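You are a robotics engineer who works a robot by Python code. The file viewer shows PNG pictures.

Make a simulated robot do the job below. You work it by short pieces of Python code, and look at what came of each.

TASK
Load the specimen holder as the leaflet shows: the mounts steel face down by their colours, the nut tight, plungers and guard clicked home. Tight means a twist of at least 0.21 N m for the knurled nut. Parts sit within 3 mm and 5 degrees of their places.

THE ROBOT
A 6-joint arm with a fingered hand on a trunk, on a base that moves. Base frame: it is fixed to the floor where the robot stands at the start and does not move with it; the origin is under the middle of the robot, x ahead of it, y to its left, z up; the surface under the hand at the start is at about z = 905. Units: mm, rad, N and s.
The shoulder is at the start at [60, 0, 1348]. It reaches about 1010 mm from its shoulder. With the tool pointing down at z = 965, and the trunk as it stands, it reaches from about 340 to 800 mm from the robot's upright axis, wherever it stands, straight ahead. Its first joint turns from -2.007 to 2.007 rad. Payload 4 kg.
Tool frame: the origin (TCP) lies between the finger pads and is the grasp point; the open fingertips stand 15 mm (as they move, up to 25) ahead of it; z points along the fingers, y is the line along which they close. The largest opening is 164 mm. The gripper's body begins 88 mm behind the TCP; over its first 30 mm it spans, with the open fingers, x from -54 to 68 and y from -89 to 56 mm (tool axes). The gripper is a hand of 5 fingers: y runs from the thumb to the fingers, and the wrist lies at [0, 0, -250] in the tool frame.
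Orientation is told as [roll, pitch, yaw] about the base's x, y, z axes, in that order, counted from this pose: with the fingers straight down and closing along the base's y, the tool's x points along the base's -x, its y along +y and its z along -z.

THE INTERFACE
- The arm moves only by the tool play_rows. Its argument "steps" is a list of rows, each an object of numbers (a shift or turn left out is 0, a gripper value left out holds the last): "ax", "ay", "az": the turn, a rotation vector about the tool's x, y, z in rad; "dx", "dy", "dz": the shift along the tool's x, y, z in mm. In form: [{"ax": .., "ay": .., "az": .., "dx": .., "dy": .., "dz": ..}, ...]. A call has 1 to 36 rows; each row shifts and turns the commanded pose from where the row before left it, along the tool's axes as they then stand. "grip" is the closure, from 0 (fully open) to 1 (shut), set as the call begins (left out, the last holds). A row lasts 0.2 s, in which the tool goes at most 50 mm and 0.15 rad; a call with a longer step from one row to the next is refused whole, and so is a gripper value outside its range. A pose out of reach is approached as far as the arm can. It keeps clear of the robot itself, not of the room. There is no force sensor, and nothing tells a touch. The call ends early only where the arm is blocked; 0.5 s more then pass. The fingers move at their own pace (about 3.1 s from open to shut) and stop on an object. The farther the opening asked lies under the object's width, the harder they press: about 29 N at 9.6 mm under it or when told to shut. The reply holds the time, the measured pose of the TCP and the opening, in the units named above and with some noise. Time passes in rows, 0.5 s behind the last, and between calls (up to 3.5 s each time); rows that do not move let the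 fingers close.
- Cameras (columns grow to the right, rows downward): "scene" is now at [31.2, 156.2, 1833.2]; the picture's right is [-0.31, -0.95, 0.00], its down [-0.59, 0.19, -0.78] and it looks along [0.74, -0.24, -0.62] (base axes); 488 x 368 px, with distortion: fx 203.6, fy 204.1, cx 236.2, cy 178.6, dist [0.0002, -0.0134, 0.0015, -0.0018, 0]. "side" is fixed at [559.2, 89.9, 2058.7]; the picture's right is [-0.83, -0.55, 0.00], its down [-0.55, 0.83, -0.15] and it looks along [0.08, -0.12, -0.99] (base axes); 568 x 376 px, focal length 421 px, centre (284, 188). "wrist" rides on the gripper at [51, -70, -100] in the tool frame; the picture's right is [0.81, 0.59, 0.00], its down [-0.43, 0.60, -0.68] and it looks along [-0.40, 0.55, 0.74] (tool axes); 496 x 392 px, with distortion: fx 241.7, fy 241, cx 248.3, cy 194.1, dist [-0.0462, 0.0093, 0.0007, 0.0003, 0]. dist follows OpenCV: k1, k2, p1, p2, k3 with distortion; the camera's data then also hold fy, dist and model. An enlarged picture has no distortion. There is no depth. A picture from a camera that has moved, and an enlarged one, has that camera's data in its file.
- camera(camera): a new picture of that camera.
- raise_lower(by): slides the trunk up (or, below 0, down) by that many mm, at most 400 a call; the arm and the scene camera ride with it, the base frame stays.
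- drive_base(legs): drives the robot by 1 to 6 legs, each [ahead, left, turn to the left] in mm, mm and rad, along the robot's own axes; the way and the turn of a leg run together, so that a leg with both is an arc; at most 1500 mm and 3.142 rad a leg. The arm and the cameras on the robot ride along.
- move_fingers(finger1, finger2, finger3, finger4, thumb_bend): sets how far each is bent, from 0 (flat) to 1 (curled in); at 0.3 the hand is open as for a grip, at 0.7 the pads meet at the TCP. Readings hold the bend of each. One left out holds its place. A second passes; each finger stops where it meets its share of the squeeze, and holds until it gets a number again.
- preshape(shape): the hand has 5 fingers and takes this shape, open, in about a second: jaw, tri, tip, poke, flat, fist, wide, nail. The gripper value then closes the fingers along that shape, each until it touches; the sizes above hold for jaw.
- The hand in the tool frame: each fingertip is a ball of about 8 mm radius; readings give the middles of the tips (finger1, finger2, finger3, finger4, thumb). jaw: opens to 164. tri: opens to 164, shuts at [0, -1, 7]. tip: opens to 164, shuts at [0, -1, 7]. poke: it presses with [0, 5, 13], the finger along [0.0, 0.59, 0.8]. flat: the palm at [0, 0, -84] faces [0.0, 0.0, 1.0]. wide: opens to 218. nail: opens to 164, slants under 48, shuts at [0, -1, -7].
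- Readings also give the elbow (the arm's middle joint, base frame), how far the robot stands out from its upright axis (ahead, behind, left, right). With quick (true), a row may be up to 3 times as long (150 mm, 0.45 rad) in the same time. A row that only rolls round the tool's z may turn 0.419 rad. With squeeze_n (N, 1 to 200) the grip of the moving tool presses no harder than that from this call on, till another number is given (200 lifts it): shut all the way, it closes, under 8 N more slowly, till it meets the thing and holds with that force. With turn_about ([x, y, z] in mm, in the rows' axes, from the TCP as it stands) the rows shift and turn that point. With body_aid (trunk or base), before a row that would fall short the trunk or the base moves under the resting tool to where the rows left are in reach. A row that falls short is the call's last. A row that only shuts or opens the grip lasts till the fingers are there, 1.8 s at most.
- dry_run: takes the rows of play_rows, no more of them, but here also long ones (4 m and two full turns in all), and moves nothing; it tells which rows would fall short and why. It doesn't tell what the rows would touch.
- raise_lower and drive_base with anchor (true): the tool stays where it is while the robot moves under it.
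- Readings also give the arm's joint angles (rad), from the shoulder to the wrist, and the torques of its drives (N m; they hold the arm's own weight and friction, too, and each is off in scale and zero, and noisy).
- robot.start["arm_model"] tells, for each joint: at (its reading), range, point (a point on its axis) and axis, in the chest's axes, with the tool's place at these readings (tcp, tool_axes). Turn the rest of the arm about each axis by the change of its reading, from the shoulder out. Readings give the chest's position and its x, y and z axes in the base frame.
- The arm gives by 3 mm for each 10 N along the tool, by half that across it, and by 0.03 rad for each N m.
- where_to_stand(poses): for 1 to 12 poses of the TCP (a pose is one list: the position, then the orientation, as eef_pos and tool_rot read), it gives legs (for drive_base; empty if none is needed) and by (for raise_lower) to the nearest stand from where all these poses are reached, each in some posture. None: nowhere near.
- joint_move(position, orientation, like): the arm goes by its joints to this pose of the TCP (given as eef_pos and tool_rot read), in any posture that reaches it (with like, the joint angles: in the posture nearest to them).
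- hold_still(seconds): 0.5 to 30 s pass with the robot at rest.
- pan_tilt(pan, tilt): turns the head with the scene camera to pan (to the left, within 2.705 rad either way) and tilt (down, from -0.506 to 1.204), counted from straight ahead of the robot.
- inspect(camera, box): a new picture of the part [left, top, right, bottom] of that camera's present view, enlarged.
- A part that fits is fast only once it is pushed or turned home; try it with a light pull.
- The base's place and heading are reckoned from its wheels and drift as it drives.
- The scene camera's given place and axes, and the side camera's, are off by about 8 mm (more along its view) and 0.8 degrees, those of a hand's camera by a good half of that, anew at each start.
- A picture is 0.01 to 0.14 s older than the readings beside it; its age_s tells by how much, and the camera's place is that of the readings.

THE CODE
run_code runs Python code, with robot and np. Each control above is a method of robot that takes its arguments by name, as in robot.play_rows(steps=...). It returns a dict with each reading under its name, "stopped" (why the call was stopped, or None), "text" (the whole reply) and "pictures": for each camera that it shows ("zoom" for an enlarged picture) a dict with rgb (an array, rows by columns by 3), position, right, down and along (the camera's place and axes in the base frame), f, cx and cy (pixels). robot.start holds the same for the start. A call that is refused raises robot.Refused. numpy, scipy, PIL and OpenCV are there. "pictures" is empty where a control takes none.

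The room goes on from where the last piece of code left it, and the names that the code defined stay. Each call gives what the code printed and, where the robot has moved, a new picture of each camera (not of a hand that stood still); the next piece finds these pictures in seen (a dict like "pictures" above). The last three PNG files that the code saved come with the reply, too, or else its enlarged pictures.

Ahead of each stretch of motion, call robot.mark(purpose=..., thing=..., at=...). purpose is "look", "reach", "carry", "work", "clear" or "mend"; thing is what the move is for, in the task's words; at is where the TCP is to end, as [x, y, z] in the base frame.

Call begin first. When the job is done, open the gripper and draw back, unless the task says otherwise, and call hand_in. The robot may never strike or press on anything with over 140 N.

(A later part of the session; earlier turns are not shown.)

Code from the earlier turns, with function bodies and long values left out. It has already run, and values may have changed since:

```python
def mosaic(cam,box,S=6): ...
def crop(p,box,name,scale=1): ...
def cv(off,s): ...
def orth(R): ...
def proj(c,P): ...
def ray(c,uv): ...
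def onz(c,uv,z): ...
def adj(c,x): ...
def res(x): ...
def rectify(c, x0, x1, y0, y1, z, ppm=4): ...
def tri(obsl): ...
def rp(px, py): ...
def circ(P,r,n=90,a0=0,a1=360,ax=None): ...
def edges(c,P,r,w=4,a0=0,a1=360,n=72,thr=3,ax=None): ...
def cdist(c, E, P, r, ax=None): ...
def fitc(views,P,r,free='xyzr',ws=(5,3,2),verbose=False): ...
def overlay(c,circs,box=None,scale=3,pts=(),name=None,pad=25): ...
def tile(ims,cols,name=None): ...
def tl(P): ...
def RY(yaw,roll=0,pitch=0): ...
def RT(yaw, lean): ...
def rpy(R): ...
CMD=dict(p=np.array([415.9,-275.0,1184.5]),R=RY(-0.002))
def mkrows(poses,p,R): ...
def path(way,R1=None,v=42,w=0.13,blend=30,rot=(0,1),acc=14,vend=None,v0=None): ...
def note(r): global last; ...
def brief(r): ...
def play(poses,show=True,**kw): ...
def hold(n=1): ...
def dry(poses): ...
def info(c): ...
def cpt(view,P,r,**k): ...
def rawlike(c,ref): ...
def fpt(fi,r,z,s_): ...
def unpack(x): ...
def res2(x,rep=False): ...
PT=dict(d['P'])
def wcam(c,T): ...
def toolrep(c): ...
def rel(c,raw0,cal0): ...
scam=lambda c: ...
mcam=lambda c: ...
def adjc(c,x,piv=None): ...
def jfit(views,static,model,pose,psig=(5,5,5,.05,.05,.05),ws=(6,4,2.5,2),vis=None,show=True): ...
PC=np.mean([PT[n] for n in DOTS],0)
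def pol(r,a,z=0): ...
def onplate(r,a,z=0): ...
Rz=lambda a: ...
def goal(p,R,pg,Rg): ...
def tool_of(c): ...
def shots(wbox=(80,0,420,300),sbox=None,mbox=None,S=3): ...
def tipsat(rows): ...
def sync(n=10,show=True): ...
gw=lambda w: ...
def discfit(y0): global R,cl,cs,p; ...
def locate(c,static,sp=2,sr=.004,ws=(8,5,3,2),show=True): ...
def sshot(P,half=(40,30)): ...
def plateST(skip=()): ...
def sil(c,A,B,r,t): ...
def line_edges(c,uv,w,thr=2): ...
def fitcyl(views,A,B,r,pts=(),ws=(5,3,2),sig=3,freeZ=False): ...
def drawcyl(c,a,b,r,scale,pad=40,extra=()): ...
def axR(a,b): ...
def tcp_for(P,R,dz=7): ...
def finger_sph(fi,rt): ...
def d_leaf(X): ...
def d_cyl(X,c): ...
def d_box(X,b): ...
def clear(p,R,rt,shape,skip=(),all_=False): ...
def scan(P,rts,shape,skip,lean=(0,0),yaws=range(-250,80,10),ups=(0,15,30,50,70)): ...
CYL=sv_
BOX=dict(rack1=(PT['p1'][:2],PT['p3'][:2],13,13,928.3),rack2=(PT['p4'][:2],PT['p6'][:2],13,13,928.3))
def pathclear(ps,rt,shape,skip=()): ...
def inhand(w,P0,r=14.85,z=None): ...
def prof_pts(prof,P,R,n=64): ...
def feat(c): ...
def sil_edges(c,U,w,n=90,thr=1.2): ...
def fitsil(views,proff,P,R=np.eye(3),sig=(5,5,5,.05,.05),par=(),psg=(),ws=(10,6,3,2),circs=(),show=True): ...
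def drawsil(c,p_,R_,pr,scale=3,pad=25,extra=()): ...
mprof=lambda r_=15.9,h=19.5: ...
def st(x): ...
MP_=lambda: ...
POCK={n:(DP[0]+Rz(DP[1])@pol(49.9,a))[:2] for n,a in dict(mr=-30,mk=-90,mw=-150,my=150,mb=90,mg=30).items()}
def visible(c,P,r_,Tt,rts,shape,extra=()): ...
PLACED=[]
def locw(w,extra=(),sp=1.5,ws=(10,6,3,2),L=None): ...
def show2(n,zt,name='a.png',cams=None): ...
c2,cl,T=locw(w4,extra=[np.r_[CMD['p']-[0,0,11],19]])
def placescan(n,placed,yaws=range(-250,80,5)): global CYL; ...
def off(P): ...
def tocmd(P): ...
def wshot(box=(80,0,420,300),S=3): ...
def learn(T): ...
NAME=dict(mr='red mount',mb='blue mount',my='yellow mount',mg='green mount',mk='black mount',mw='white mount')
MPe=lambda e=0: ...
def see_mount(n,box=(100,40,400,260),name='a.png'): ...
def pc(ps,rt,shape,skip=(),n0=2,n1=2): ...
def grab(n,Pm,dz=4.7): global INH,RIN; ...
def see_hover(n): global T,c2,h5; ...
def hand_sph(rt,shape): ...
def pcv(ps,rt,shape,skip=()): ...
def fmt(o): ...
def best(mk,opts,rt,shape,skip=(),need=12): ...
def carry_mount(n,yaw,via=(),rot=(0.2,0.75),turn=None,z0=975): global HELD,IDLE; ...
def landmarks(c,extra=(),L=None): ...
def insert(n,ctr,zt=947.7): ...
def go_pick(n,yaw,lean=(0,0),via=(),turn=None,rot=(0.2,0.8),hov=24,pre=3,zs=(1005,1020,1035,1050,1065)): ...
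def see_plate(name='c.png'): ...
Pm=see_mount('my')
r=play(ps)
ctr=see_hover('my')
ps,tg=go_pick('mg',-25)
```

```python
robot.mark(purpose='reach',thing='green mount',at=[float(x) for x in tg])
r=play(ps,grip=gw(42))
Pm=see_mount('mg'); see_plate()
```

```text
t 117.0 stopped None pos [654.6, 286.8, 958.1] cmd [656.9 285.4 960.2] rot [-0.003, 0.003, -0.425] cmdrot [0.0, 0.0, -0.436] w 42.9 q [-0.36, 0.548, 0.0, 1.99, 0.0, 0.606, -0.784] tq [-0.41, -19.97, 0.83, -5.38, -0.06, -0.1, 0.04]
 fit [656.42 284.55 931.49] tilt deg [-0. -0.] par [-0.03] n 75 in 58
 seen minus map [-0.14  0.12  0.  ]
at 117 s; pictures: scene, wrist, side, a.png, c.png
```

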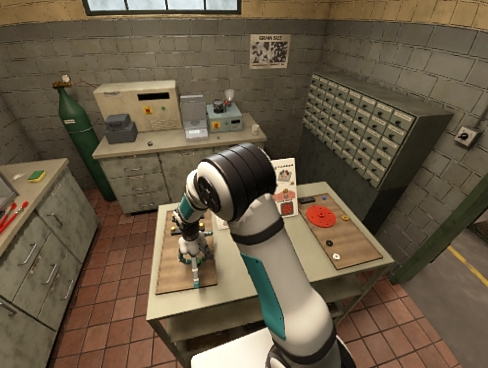

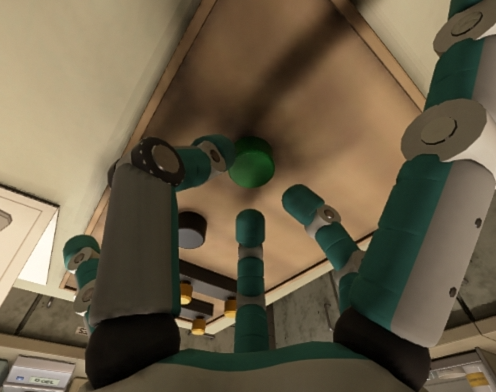

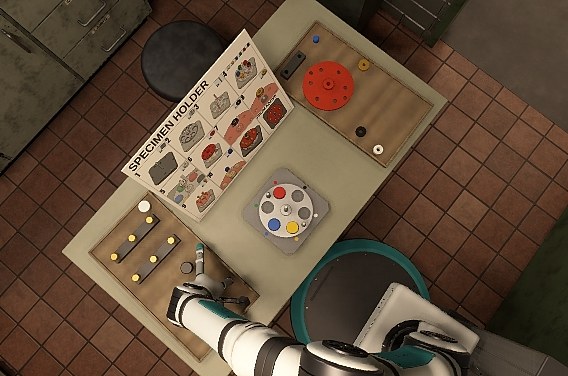

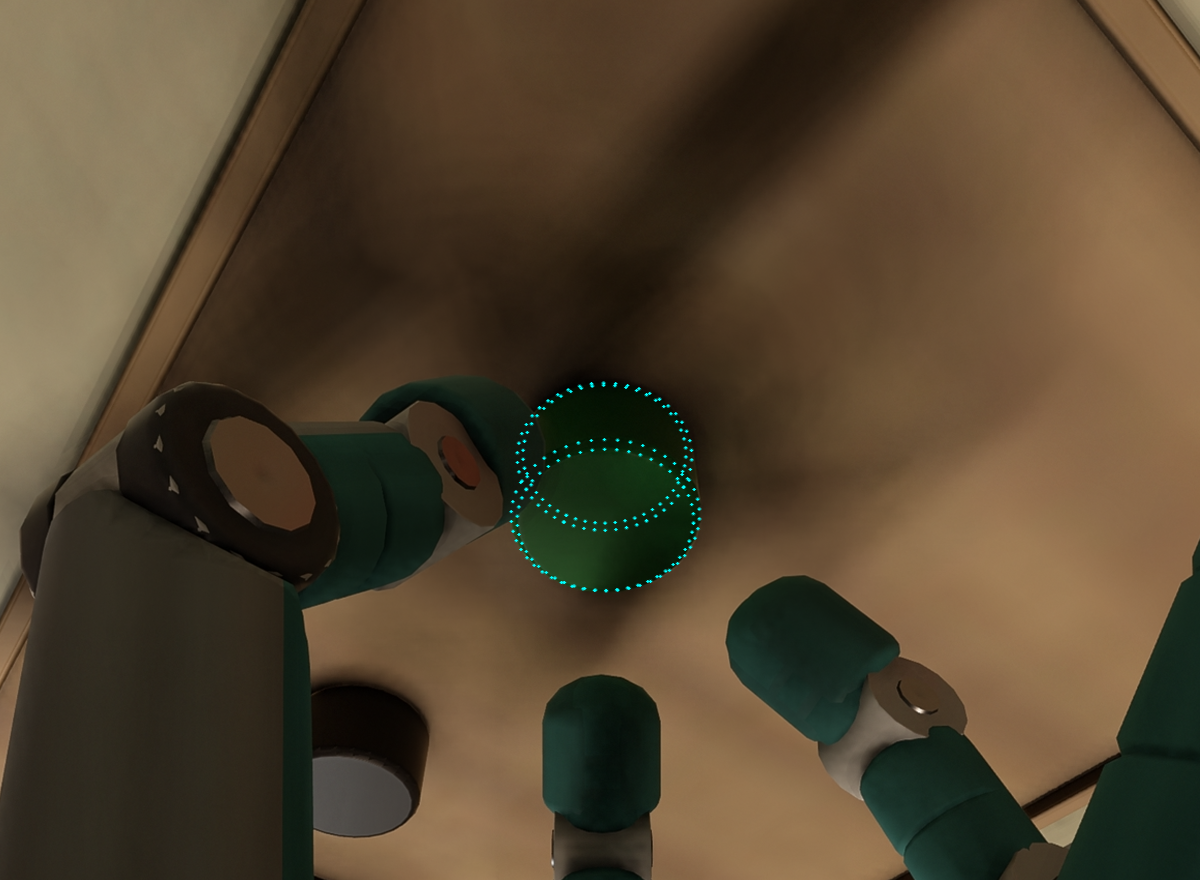

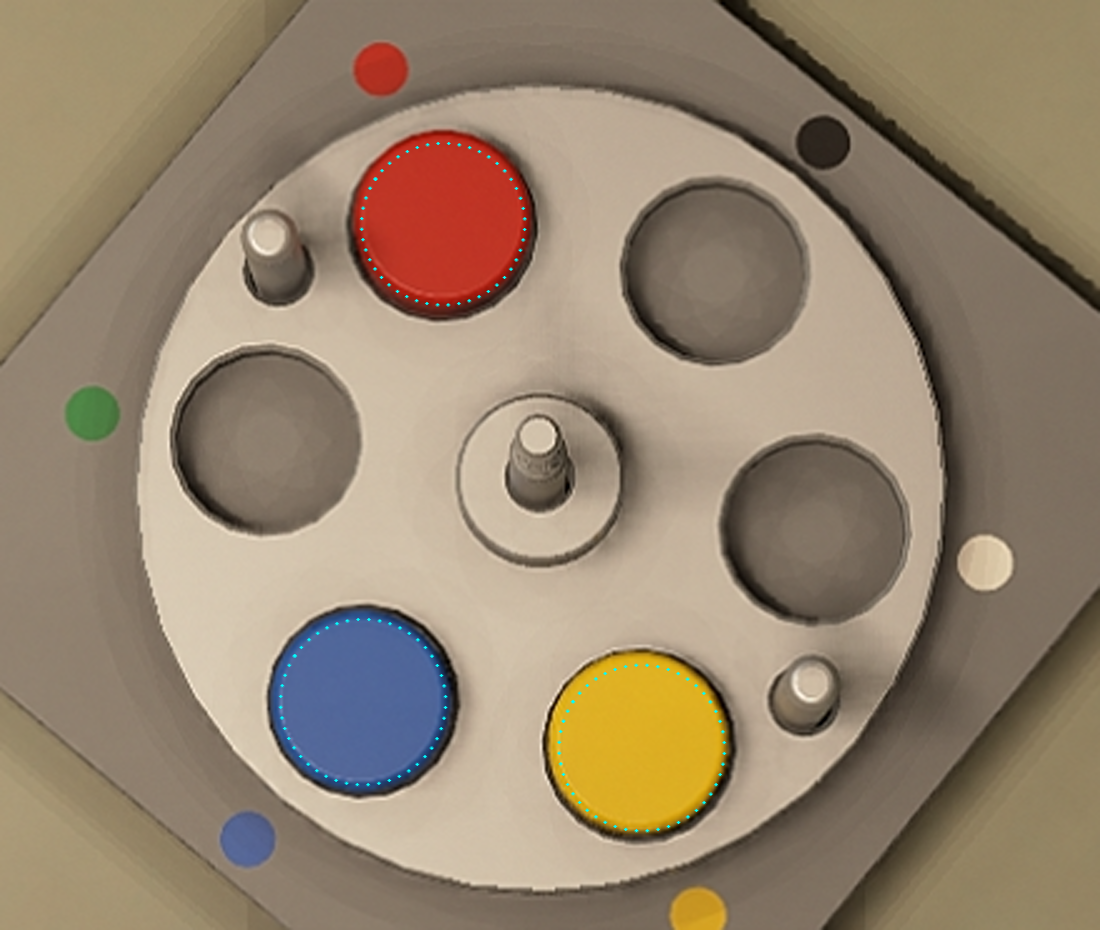

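```python
grab('mg',Pm)
ps,tg=carry_mount('mg',-38)
robot.mark(purpose='carry',thing='green mount',at=[float(x) for x in tg])
r=play(ps)
ctr=see_hover('mg')
```

```text
t 119.7 stopped None pos [654.9, 286.8, 934.3] cmd [656.8 285.5 936.2] rot [-0.003, 0.003, -0.425] cmdrot [0.0, 0.0, -0.436] w 26.0 q [-0.36, 0.6, 0.0, 1.983, 0.002, 0.559, -0.784] tq [-0.72, -20.39, 0.82, -5.38, -0.12, -0.01, 0.09]
[[105.1, -34.5, -4.5], [12.2, 18.1, 7.4], [-13.0, 16.2, 7.1], [-105.4, -33.8, -3.5], [-0.4, -22.1, 7.5]]
option (1050, 20) rows 14 clear 30 31 39 62 89 96 94 68 43 25 8stud 8stud 8my 2my
t 123.0 stopped None pos [662.7, 22.1, 954.4] cmd [660.6  20.4 956.5] rot [-0.008, -0.002, -0.661] cmdrot [0.0, 0.0, -0.663] w 25.6 q [0.206, 0.527, 0.0, 2.04, -0.01, 0.576, -1.107] tq [-0.64, -19.41, 0.81, -5.26, -0.17, -0.11, 0.16]
 located: shift [ 0.3  -0.9  -0.76] turn [-0.56  1.22  0.61] {0: (36, 0.3), 1: (34, 0.3), 2: (31, 0.4), 3: (17, 0.4)}
 tool [660.84  19.6  955.91] cmd [660.65  20.39 956.47] [-1.19  0.62  0.61]
 fit [660.12  19.63 954.  ] tilt deg [-0.15  0.11] par [0.14] n 58 in 39
 wrist only, off pocket [-0.57 -0.88]
 fit [660.24  19.57 953.99] tilt deg [ 0.34 -0.51] par [0.14] n 102 in 80
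 both, off pocket [-0.52 -0.82]
at 123 s; pictures: scene, wrist, side, b.png, a.png
```

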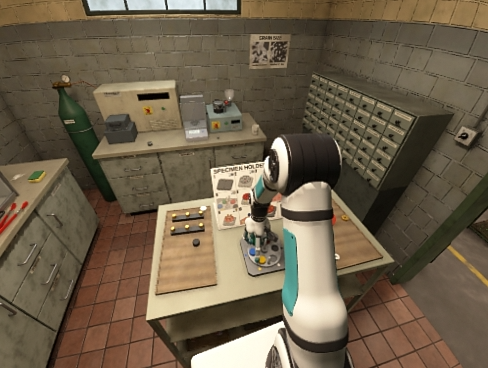

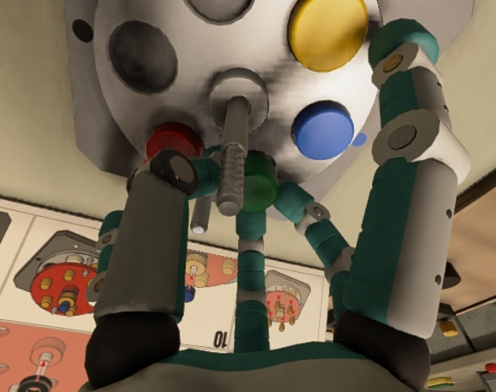

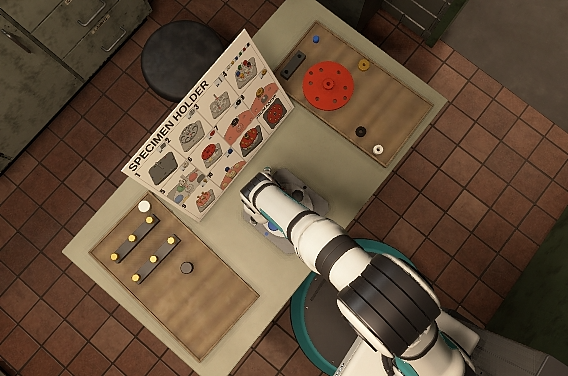

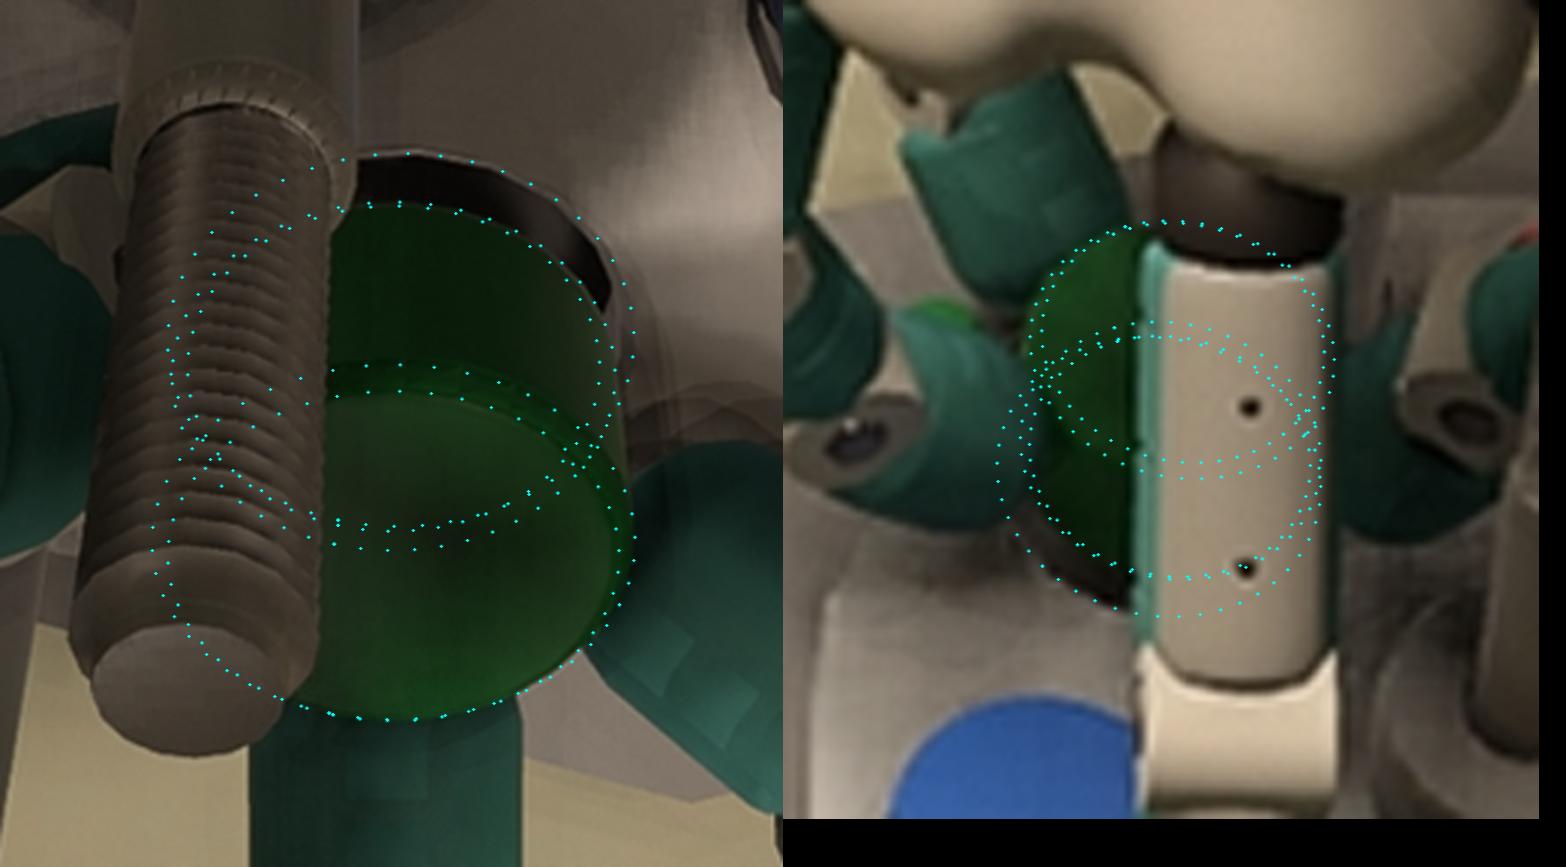

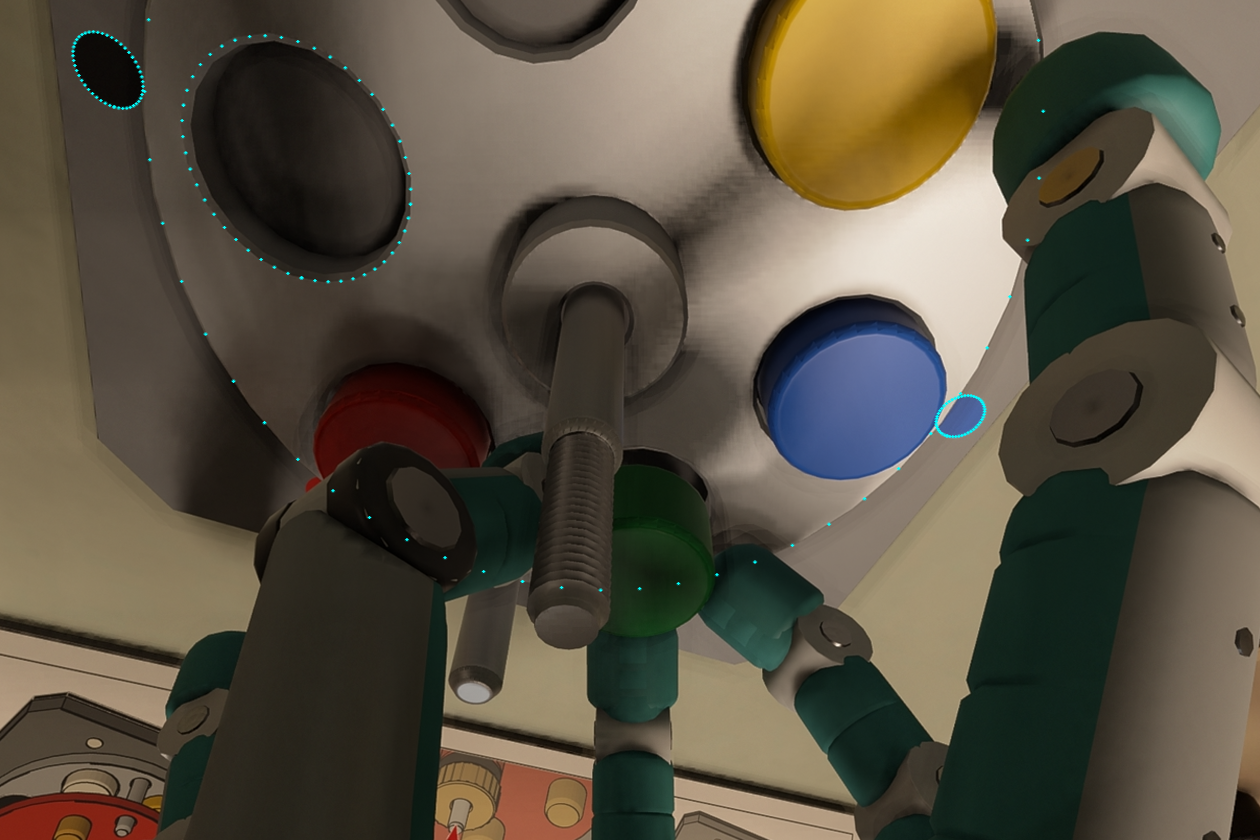

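```python
print(last['fingertips'])
for t_ in last['fingertips']:
    P_=T[0]+T[1]@np.array(t_); print(P_, 'r from PC',np.linalg.norm(P_[:2]-PC[:2]).round(1), {n:round(float(np.linalg.norm(P_[:2]-POCK[n])),1) for n in PLACED})
```

```text
[[89.0, -29.2, 5.5], [12.2, 18.1, 7.4], [-13.0, 16.2, 7.1], [-89.5, -28.7, 5.2], [0.3, -20.3, 6.9]]
[572.7   51.33 950.5 ] r from PC 67.0 {'mr': 115.8, 'mb': 47.4, 'my': 22.6}
[662.35  41.37 948.49] r from PC 62.5 {'mr': 70.8, 'mb': 43.1, 'my': 88.6}
[681.05  24.37 948.78] r from PC 69.9 {'mr': 59.1, 'mb': 66.0, 'my': 106.5}
[713.74 -58.09 950.69] r from PC 114.0 {'mr': 64.7, 'mb': 142.6, 'my': 164.0}
[648.11   3.78 949.03] r from PC 32.8 {'mr': 33.9, 'mb': 53.6, 'my': 77.6}
at 123 s; pictures: none, as the robot has not moved
```

```python
def insert(n,ctr,zt=947.7,dyaw=0):
    tg=CMD['p']+np.r_[POCK[n]-ctr[:2],zt-T[0][2]]
    r=play(path([tg+[0,0,6],tg],Rz(np.radians(dyaw))@CMD['R'],v=4,acc=3,blend=2,rot=(0,0.5))); assert r['stopped'] is None
    PLACED.append(n); CYL[n]=(*POCK[n],15.7,940.2)
insert('mg',ctr,dyaw=-3)
print(last['fingertips'])
ps,tg=go_pick('mk',5); print(tg,len(ps))
```

```text
t 124.1 stopped None pos [661.5, 23.2, 947.7] cmd [661.2  21.2 948.3] rot [-0.009, 0.001, -0.706] cmdrot [0.0, 0.0, -0.716] w 25.6 q [0.202, 0.546, 0.0, 2.035, -0.014, 0.564, -1.054] tq [-0.71, -19.87, 0.76, -5.18, -0.13, 0.01, 0.07]
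[[89.0, -29.2, 5.5], [12.2, 18.1, 7.4], [-13.0, 16.2, 7.1], [-89.5, -28.7, 5.2], [0.3, -20.3, 6.9]]
option (1065, 36) rows 17 clear -2hub -2hub -2hub -1hub 6stud 6stud 9stud 31 55 53 37 20 15 41 43 30 26
every row is in reach
fingertips at the 
[749.48 272.84 959.36] 17
at 124 s; pictures: scene, wrist, side
```

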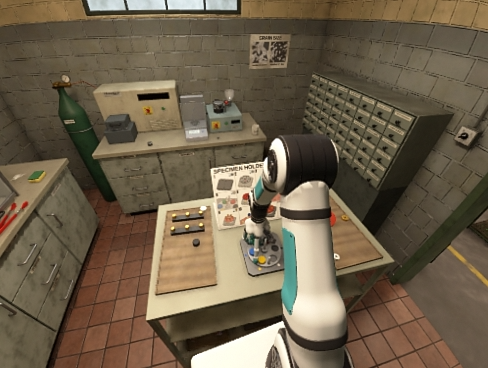

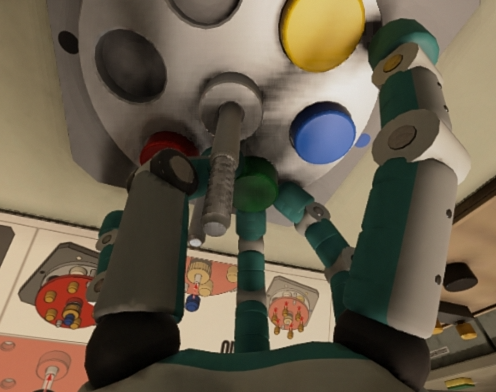

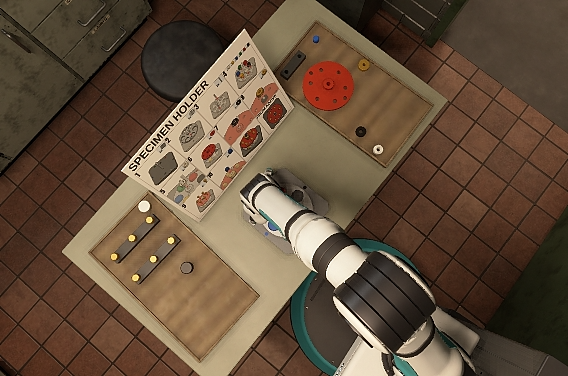

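```python
robot.mark(purpose='reach',thing='black mount',at=[float(x) for x in tg])
r=play(ps,grip=gw(39))
Pm=see_mount('mk'); see_plate()
```

```text
t 128.7 stopped None pos [748.7, 274.4, 956.1] cmd [749.5 272.8 959.4] rot [-0.004, 0.004, 0.089] cmdrot [0.0, 0.0, 0.087] w 40.0 q [-0.283, 0.716, 0.0, 1.682, -0.002, 0.745, -1.375] tq [-0.47, -23.75, 0.81, -6.15, -0.07, -0.1, 0.04]
 fit [749.39 272.44 931.49] tilt deg [-0. -0.] par [0.06] n 70 in 53
 seen minus map [0.09 0.38 0.01]
at 129 s; pictures: scene, wrist, side, a.png, c.png
```

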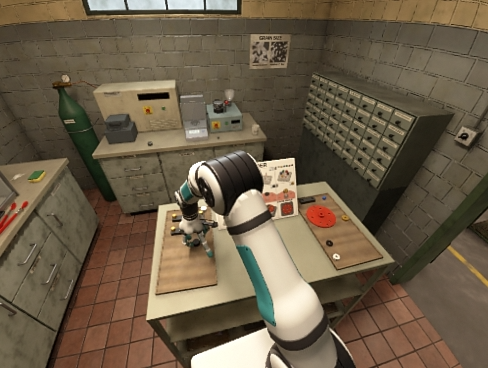

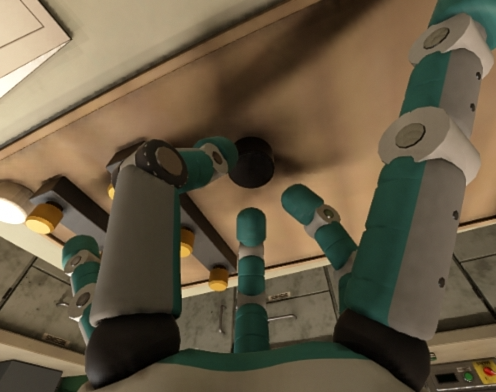

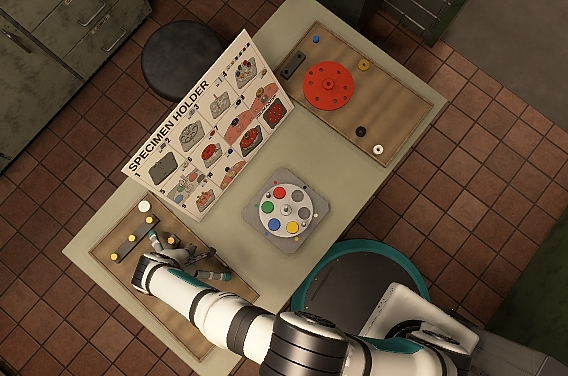

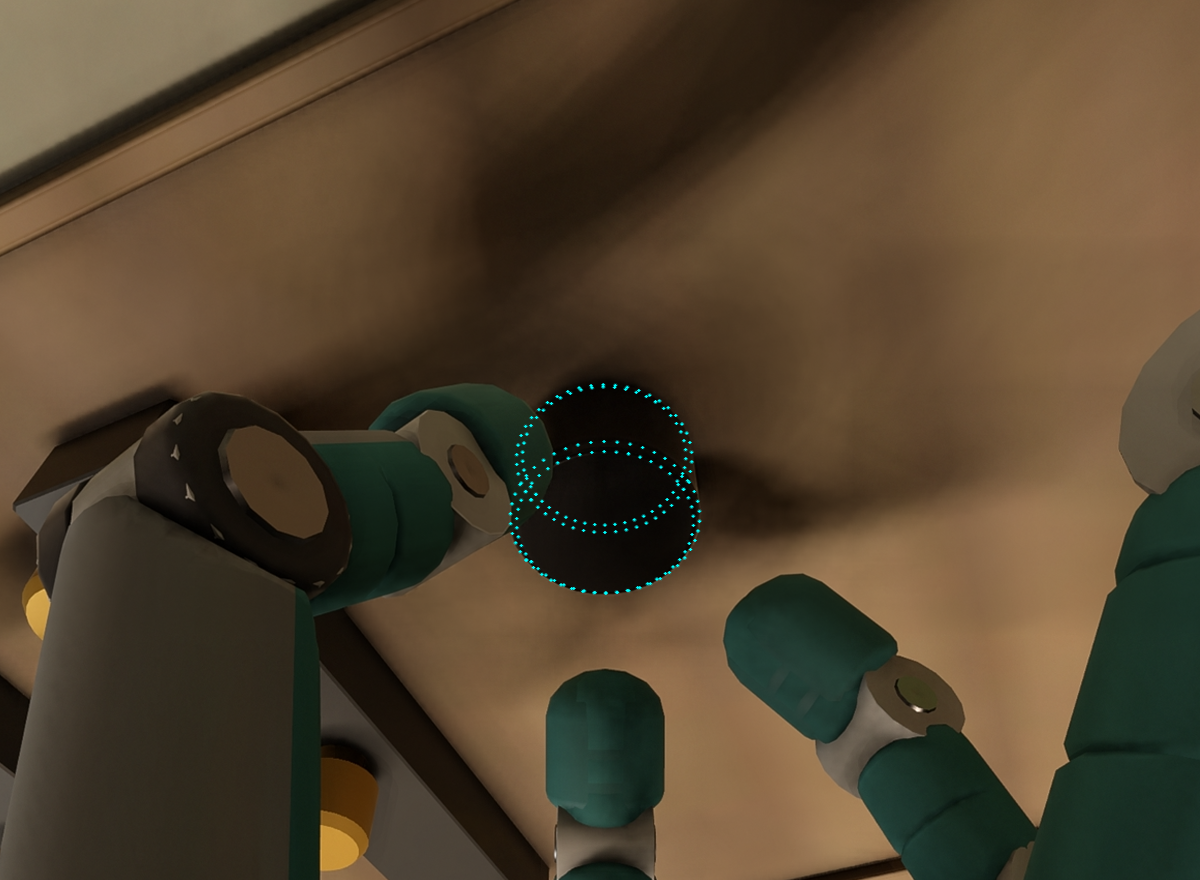

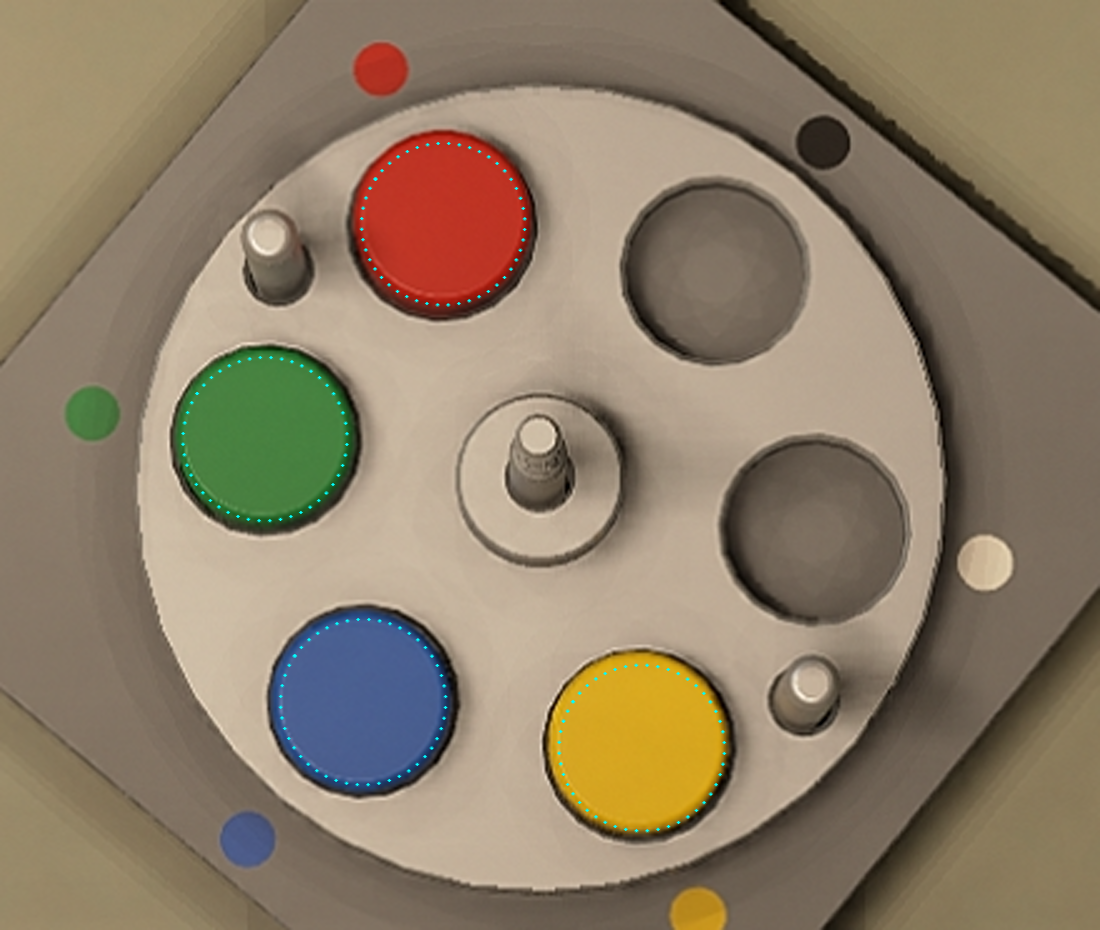

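```python
IDLE=[118,102,88]
print(clear(tcp_for(Pm-[0,0,4.7],CMD['R'],6.6),CMD['R'],27,'tri',('mk',),True))
placescan('mk',['mr','mb','my','mg'],yaws=range(-60,60,3))
placescan('mw',['mr','mb','my','mg','mk'],yaws=range(-250,80,3))
IDLE=[118]
```

```text
{'rack2': np.float64(-9.6), 'p4': np.float64(2.2), 'rack1': np.float64(17.8), 'p1': np.float64(21.4)}
mk ['mr', 'mb', 'my', 'mg'] -6:-1mr -3:-0mr 0:1mr 3:-0hub 6:-2hub
mw ['mr', 'mb', 'my', 'mg', 'mk'] -220:-1hub -67:-2mk -64:-2my
at 129 s; pictures: none, as the robot has not moved
```

```python
for IDLE in ([118],[108],[102],[94],[88]):
    print(IDLE); scan(Pm-[0,0,4.7],(27,21.5),'tri',('mk',),yaws=range(-40,50,5),ups=(0,8,15,30,50))
IDLE=[118]
```

```text
[118]
  -40:5leaf -35:12 -30:16 -25:17 -20:13 -15:10 -10:8 -5:10 0:13 5:17 10:17 15:18 20:16 25:11 30:7 35:5p5 40:6 45:7
[108]
  -40:13 -35:15 -30:16 -25:11 -20:5p4 -15:1p4 -10:-0p4 -5:1p4 0:5p4 5:10 10:12 15:12 20:10 25:4p5 30:-1p5 35:-3p5 40:-2p5 45:-1rack2
[102]
  -40:15 -35:15 -30:14 -25:7 -20:1p4 -15:-3p4 -10:-5p4 -5:-4p4 0:1p4 5:5rack2 10:5rack2 15:5rack2 20:4rack2 25:0p5 30:-6p5 35:-8p5 40:-7p5 45:-5rack2
[94]
  -40:15 -35:15 -30:11 -25:4p4 -20:-3p4 -15:-10rack2 -10:-12p4 -5:-9p4 0:-5rack2 5:-4rack2 10:-3rack2 15:-4rack2 20:-5rack2 25:-7rack2 30:-10p5 35:-13p5 40:-12p5 45:-10rack2
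[88]
  -40:15 -35:12 -30:7 -25:1rack2 -20:-6rack2 -15:-12rack2 -10:-14p4 -5:-12rack2 0:-11rack2 5:-10rack2 10:-9rack2 15:-10rack2 20:-11rack2 25:-12rack2 30:-12rack2 35:-17p5 40:-14p5 45:-12rack2
at 129 s; pictures: none, as the robot has not moved
```

```python
def grab(n,Pm,dz=4.7,dyaw=0,sq=8,lim=(20,34)):
    global INH,RIN
    Rg=Rz(np.radians(dyaw))@CMD['R']
    tg=tocmd(tcp_for(Pm-[0,0,dz],Rg,6.6))
    r=play(path([tg+[0,0,14],tg],Rg,v=12,acc=6,blend=6,rot=(0,.6)),show=False); assert r['stopped'] is None,r['stopped']
    r=play(hold(1),grip=1.0,squeeze_n=sq); print(r['fingertips']); assert r['stopped'] is None and lim[0]<r['grip_width']<lim[1]
    INH=CMD['R'].T@np.array([0,0,dz])+[0,0,6.6]; RIN=CMD['R'].T.copy()
robot.mark(purpose='reach',thing='black mount',at=[float(Pm[0]),float(Pm[1]),933.4])
grab('mk',Pm,dyaw=6)
ps,tg=carry_mount('mk',0,z0=1005)
robot.mark(purpose='carry',thing='black mount',at=[float(x) for x in tg])
r=play(ps)
ctr=see_hover('mk')
for t_ in last['fingertips']:
    P_=T[0]+T[1]@np.array(t_); print(P_, 'r from PC',np.linalg.norm(P_[:2]-PC[:2]).round(1), {n:round(float(np.linalg.norm(P_[:2]-POCK[n])),1) for n in PLACED})
```

```text
t 130.9 stopped None pos [749.0, 276.3, 934.1] cmd [749.6 273.2 935.4] rot [-0.011, 0.0, 0.198] cmdrot [0.0, 0.0, 0.192] w 28.5 q [-0.286, 0.759, 0.0, 1.679, -0.014, 0.703, -1.47] tq [-0.76, -23.3, 0.81, -6.21, -0.15, -0.11, 0.13]
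[[108.9, -35.1, -6.6], [13.3, 18.4, 6.1], [-13.8, 18.1, 7.5], [-111.4, -35.7, -10.2], [0.6, -21.7, 7.3]]
option (1065, 36) rows 16 clear -9rack2 2rack2 16 38 54 32 34 48 50 34 28 26 11 10stud 10stud 8hub
t 134.6 stopped None pos [611.0, -47.9, 956.4] cmd [610.3 -49.6 956.9] rot [-0.003, 0.003, 0.009] cmdrot [0.0, 0.0, 0.0] w 28.7 q [0.387, 0.475, 0.0, 2.131, -0.005, 0.538, -1.962] tq [-0.39, -18.43, 0.7, -5.15, -0.18, -0.13, 0.07]
 located: shift [-0.06  0.81  0.05] turn [-1.24 -0.83  2.3 ] {0: (36, 0.3), 1: (36, 0.7), 2: (3, 0.8), 3: (19, 1.8), 4: (35, 0.2), 5: (15, 0.5)}
 tool [610.35 -49.06 956.8 ] cmd [610.34 -49.64 956.89] [-1.24 -0.83  2.3 ]
 fit [610.85 -48.56 954.93] tilt deg [ 0.38 -0.33] par [0.09] n 76 in 60
 wrist only, off pocket [0.35 1.31]
 fit [610.83 -48.7  955.11] tilt deg [ 0.71 -0.57] par [0.04] n 138 in 117
 both, off pocket [0.16 1.3 ]
[515.53 -80.38 953.86] r from PC 128.2 {'mr': 149.4, 'mb': 166.7, 'my': 124.1, 'mg': 176.8}
[597.01 -30.7  950.67] r from PC 35.7 {'mr': 58.9, 'mb': 83.4, 'my': 63.5, 'mg': 81.7}
[623.32 -31.74 951.49] r from PC 32.5 {'mr': 32.7, 'mb': 81.3, 'my': 77.6, 'mg': 64.2}
[699.62 -77.66 952.41] r from PC 114.3 {'mr': 65.3, 'mb': 150.0, 'my': 164.1, 'mg': 105.6}
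[610.2  -69.97 950.53] r from PC 70.0 {'mr': 61.3, 'mb': 119.8, 'my': 104.9, 'mg': 103.6}
at 135 s; pictures: scene, wrist, side, b.png, a.png
```

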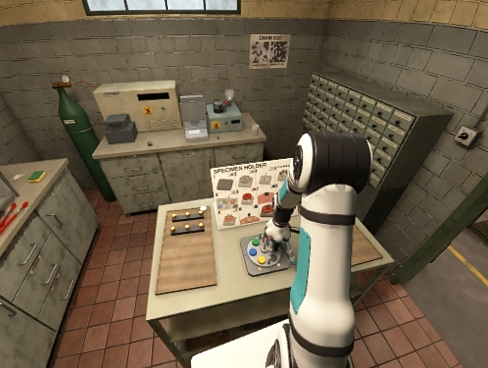

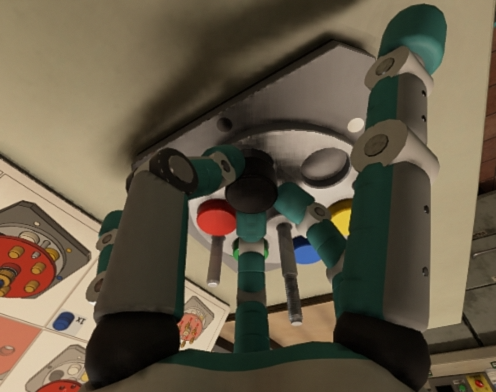

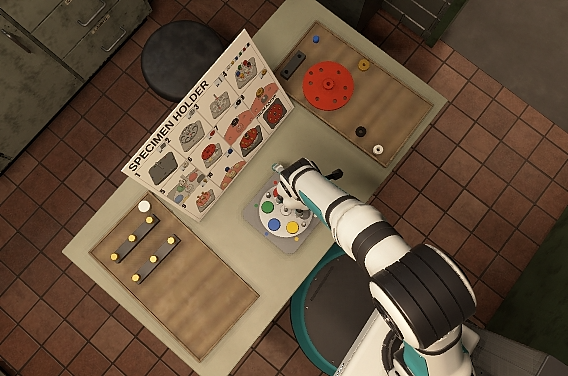

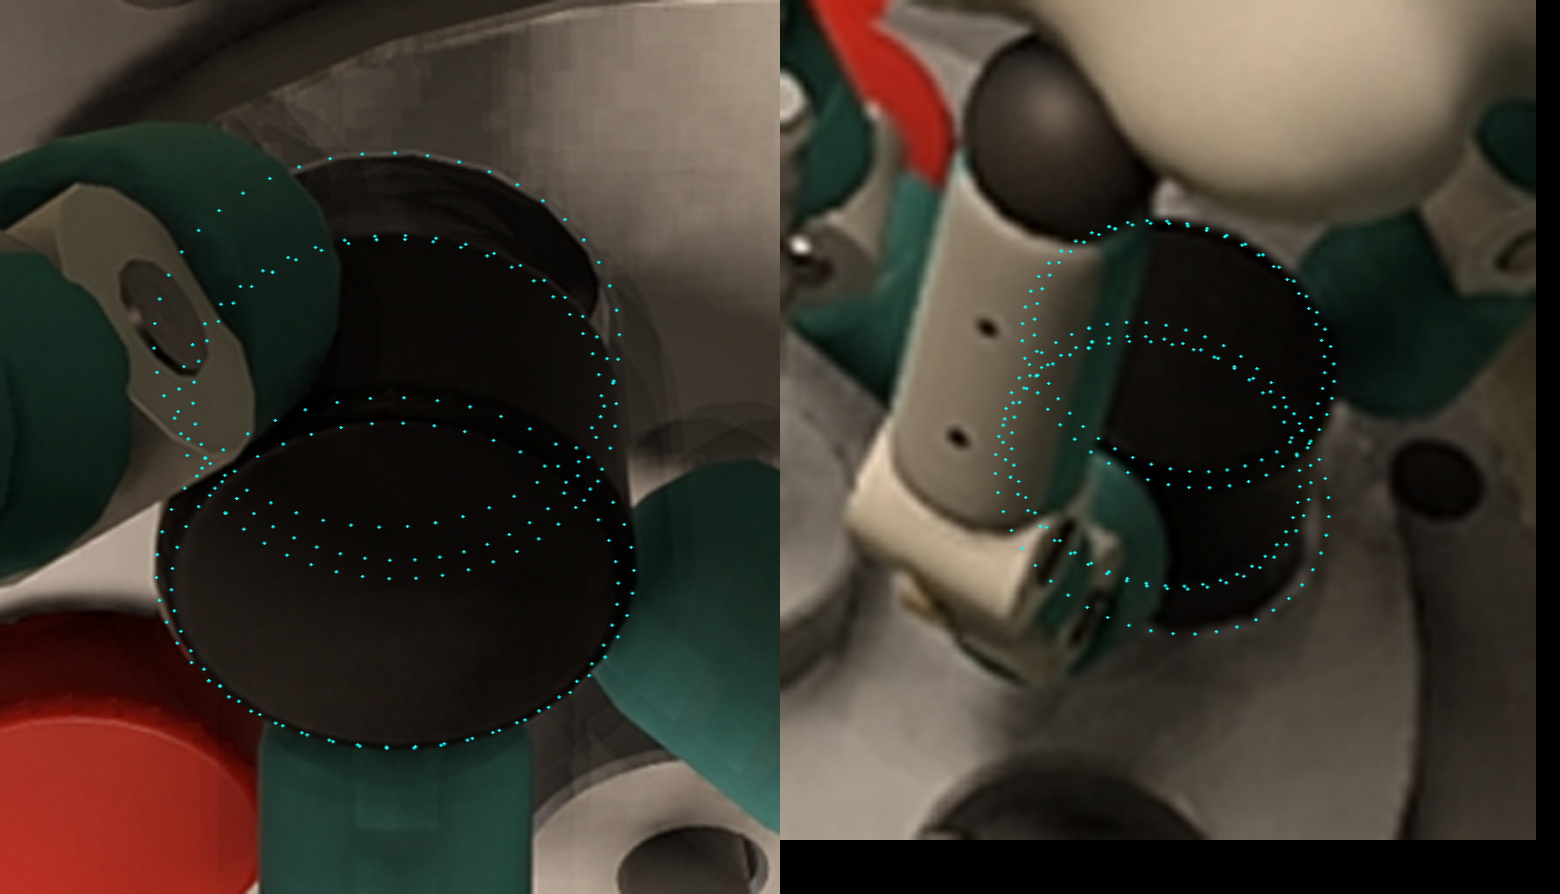

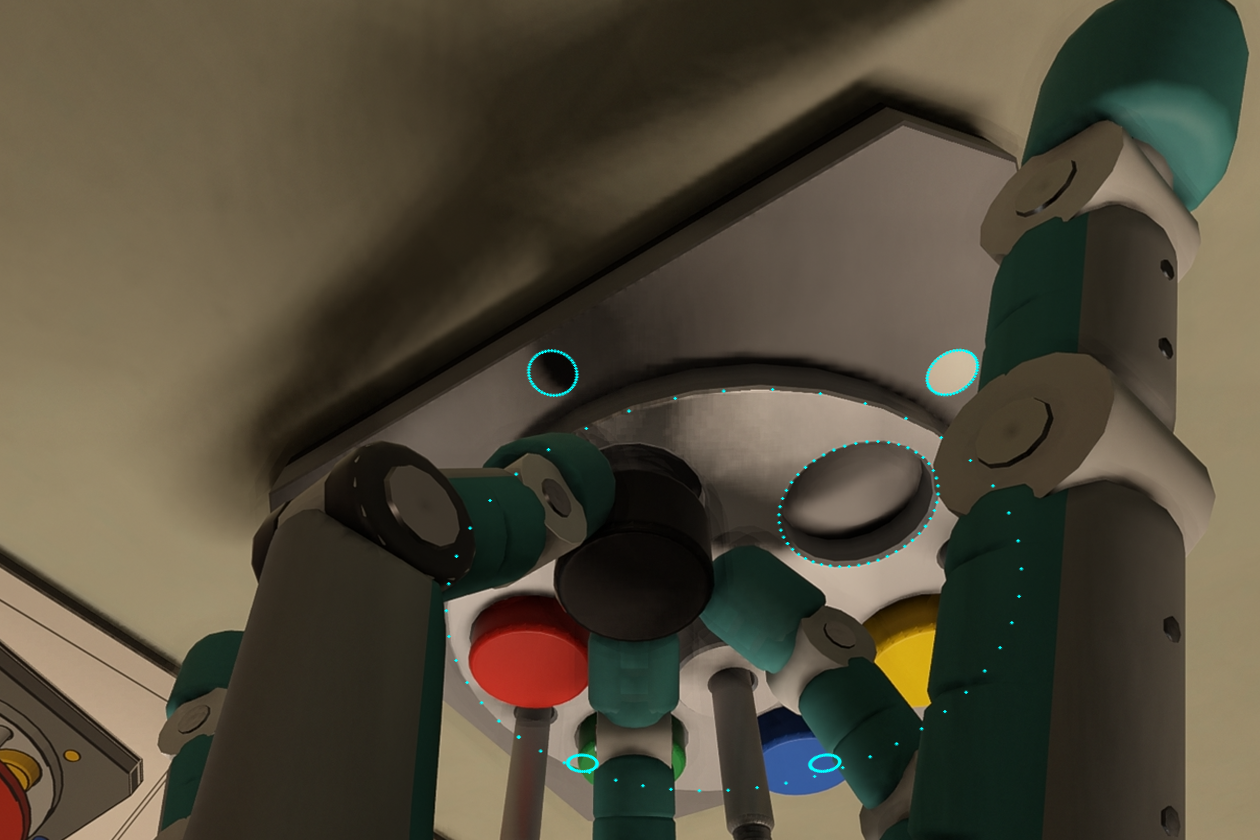

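```python
insert('mk',ctr)
h=mcam(mosaic('side',[100,150,190,240])); 
overlay(h,[np.r_[PT['mw'],15.7]]+[np.r_[PT[p_],9] for p_ in ('p1','p2','p4')],box=[0,0,2000,2000],scale=2,name='a.png')
```

```text
t 136.0 stopped None pos [612.7, -49.8, 948.3] cmd [610.2 -50.9 947.8] rot [-0.003, 0.003, 0.009] cmdrot [0.0, 0.0, 0.0] w 28.6 q [0.391, 0.497, 0.0, 2.126, -0.005, 0.518, -1.965] tq [-0.67, -18.67, 0.84, -5.15, -0.14, -0.05, 0.12]
at 136 s; pictures: scene, wrist, side, a.png
```

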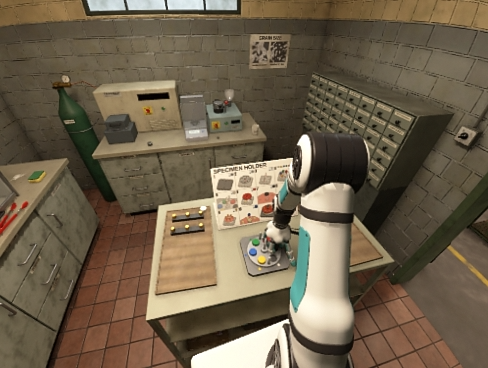

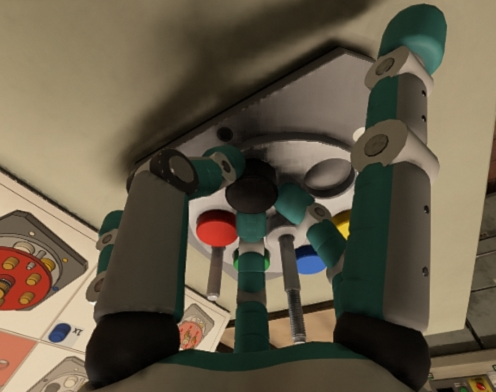

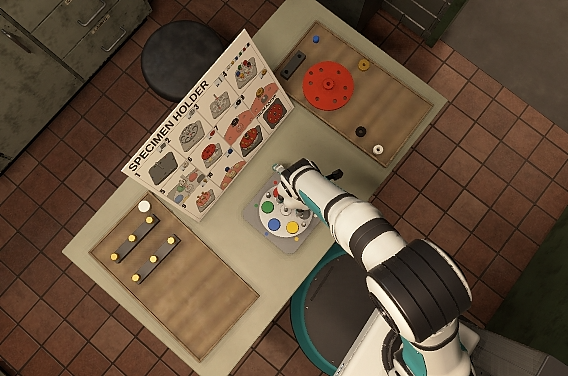

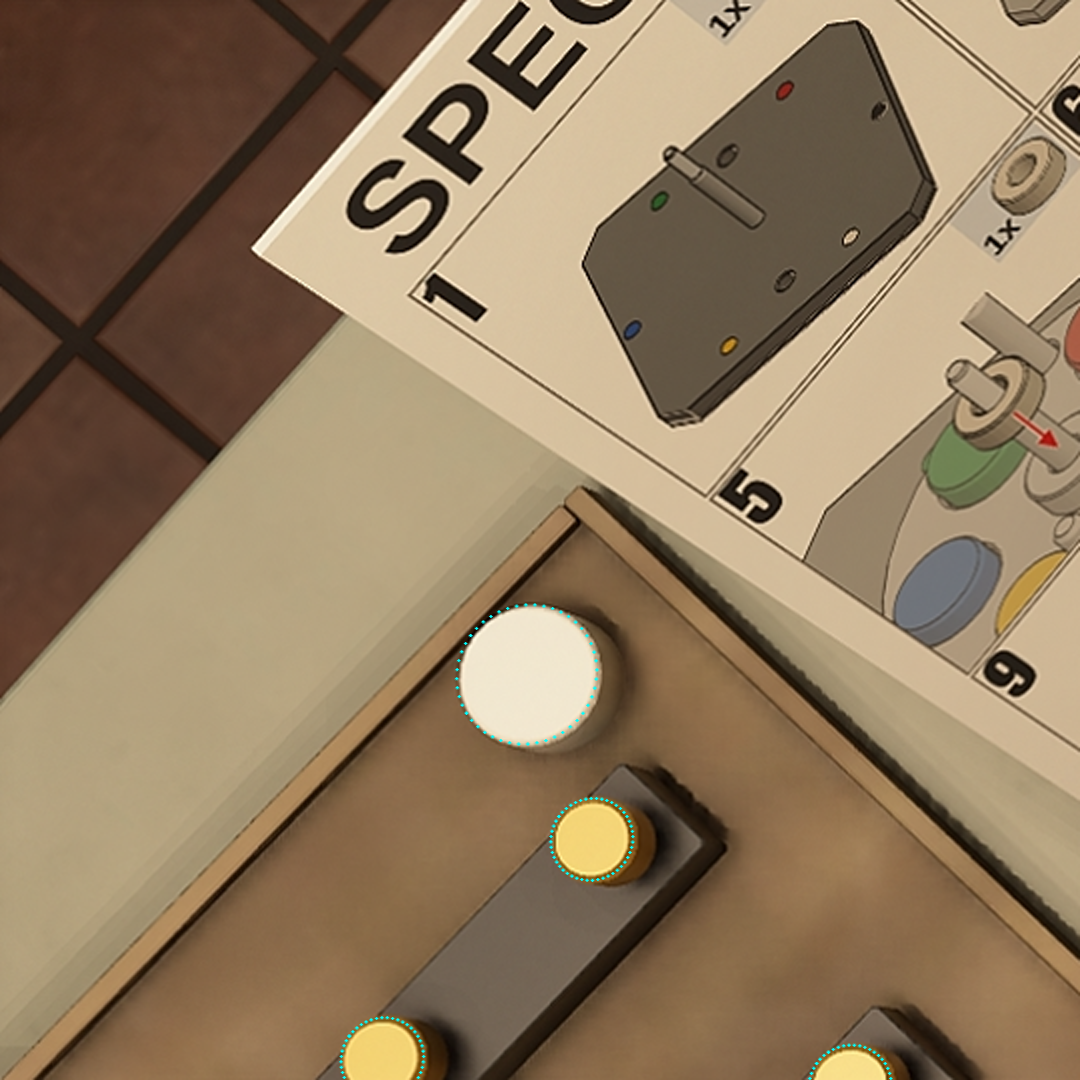

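```python
SH=np.array([206,116,1238.])
def search(P,rts,shape,skip,yaws,lxs,lys,ups=(0,15,30,50,80),top=12,maxr=757,along=True):
    SS=[hand_sph(rt,shape) for rt in rts]; S=np.vstack(SS); out=[]
    for lx in lxs:
        for ly in lys:
            for y in yaws:
                R=RT(np.radians(y),(lx,ly)); p=tcp_for(P,R,6.6); reach=np.linalg.norm(p-250*R[:,2]-SH)
                if reach>maxr: continue
                d_=-R[:,2] if along else np.array([0,0,1.])
                X=np.concatenate([p+d_*u+S[:,:3]@R.T for u in ups]); rr=np.tile(S[:,3],len(ups))
                o={'leaf':(d_leaf(X)-rr).min(),'floor':(X[:,2]-rr-912).min()+3}
                for n,c in CYL.items():
                    if n not in skip and np.hypot(c[0]-P[0],c[1]-P[1])<170: o[n]=(d_cyl(X,c)-rr).min()
                for n,b in BOX.items():
                    if n not in skip: o[n]=(d_box(X,b)-rr).min()
                ks=sorted(o,key=o.get); out.append((round(o[ks[0]],1),y,lx,ly,round(reach),{k:round(float(o[k]),1) for k in ks[:3]}))
    out.sort(key=lambda q:-q[0]); 
    for q in out[:top]: print(q)
    return out
IDLE=[118,108]
o1=search(PT['mw']-[0,0,4.7],(27,21.5),'tri',('mw',),range(-260,85,4),(-0.15,-0.1,-0.05,0),(0,0.05,0.1,0.15,0.2))
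print(); o2=search(PT['mw']-[0,0,4.7],(27,21.5),'jaw',('mw',),range(-260,85,4),(-0.15,-0.1,-0.05,0),(0,0.05,0.1,0.15,0.2))
IDLE=[118]
```

```text
(np.float64(4.9), -212, 0, 0.1, 744, {'leaf': 4.9, 'rack1': 5.1, 'floor': 5.4})
(np.float64(4.8), -208, 0, 0.1, 744, {'rack2': 4.8, 'floor': 5.3, 'leaf': 5.6})
(np.float64(4.7), -212, -0.05, 0.1, 732, {'leaf': 4.7, 'rack1': 5.2, 'floor': 6.1})
(np.float64(4.1), -212, 0, 0.15, 747, {'floor': 4.1, 'rack1': 5.1, 'leaf': 7.4})
(np.float64(3.9), -204, 0, 0.05, 742, {'rack2': 3.9, 'leaf': 4.2, 'p5': 5.4})
(np.float64(3.8), -164, 0, 0.05, 742, {'leaf': 3.8, 'rack1': 3.9, 'rack2': 5.2})
(np.float64(3.5), -216, 0, 0.1, 744, {'rack1': 3.5, 'leaf': 4.4, 'floor': 5.5})
(np.float64(3.5), -208, 0, 0.15, 747, {'rack2': 3.5, 'floor': 4.0, 'rack1': 6.7})
(np.float64(3.4), -216, 0, 0.15, 747, {'rack1': 3.4, 'floor': 4.3, 'p2': 6.0})
(np.float64(3.2), -216, -0.05, 0.1, 732, {'rack1': 3.2, 'leaf': 4.2, 'floor': 5.9})
(np.float64(3.2), -208, 0, 0.05, 742, {'leaf': 3.2, 'floor': 6.6, 'rack1': 6.8})
(np.float64(3.1), -164, -0.05, 0.05, 730, {'rack2': 3.1, 'rack1': 3.3, 'leaf': 3.6})

(np.float64(-0.9), -224, 0, 0, 741, {'rack1': -0.9, 'leaf': -0.5, 'p1': 6.4})
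(np.float64(-0.9), -152, 0, 0, 741, {'rack1': -0.9, 'leaf': -0.5, 'p1': 6.4})
(np.float64(-0.9), -80, 0, 0, 741, {'rack1': -0.9, 'leaf': -0.5, 'p1': 6.4})
(np.float64(-1.5), -224, -0.05, 0, 728, {'rack1': -1.5, 'leaf': -1.0, 'p1': 5.4})
(np.float64(-1.5), -152, -0.05, 0, 728, {'rack1': -1.5, 'leaf': -1.0, 'p1': 5.4})
(np.float64(-1.5), -80, -0.05, 0, 728, {'rack1': -1.5, 'leaf': -1.0, 'p1': 5.4})
(np.float64(-1.9), -224, 0, 0.05, 742, {'rack1': -1.9, 'leaf': 1.8, 'p1': 5.6})
(np.float64(-1.9), -152, 0, 0.05, 742, {'rack1': -1.9, 'leaf': 1.8, 'p1': 5.6})
(np.float64(-1.9), -80, 0, 0.05, 742, {'rack1': -1.9, 'leaf': 1.8, 'p1': 5.6})
(np.float64(-1.9), 64, 0, 0.05, 742, {'rack1': -1.9, 'leaf': -0.5, 'p1': 5.6})
(np.float64(-2.2), -228, 0, 0, 741, {'rack1': -2.2, 'leaf': -0.1, 'p1': 3.9})
(np.float64(-2.2), -156, 0, 0, 741, {'rack1': -2.2, 'leaf': -0.1, 'p1': 3.9})
at 136 s; pictures: none, as the robot has not moved
```

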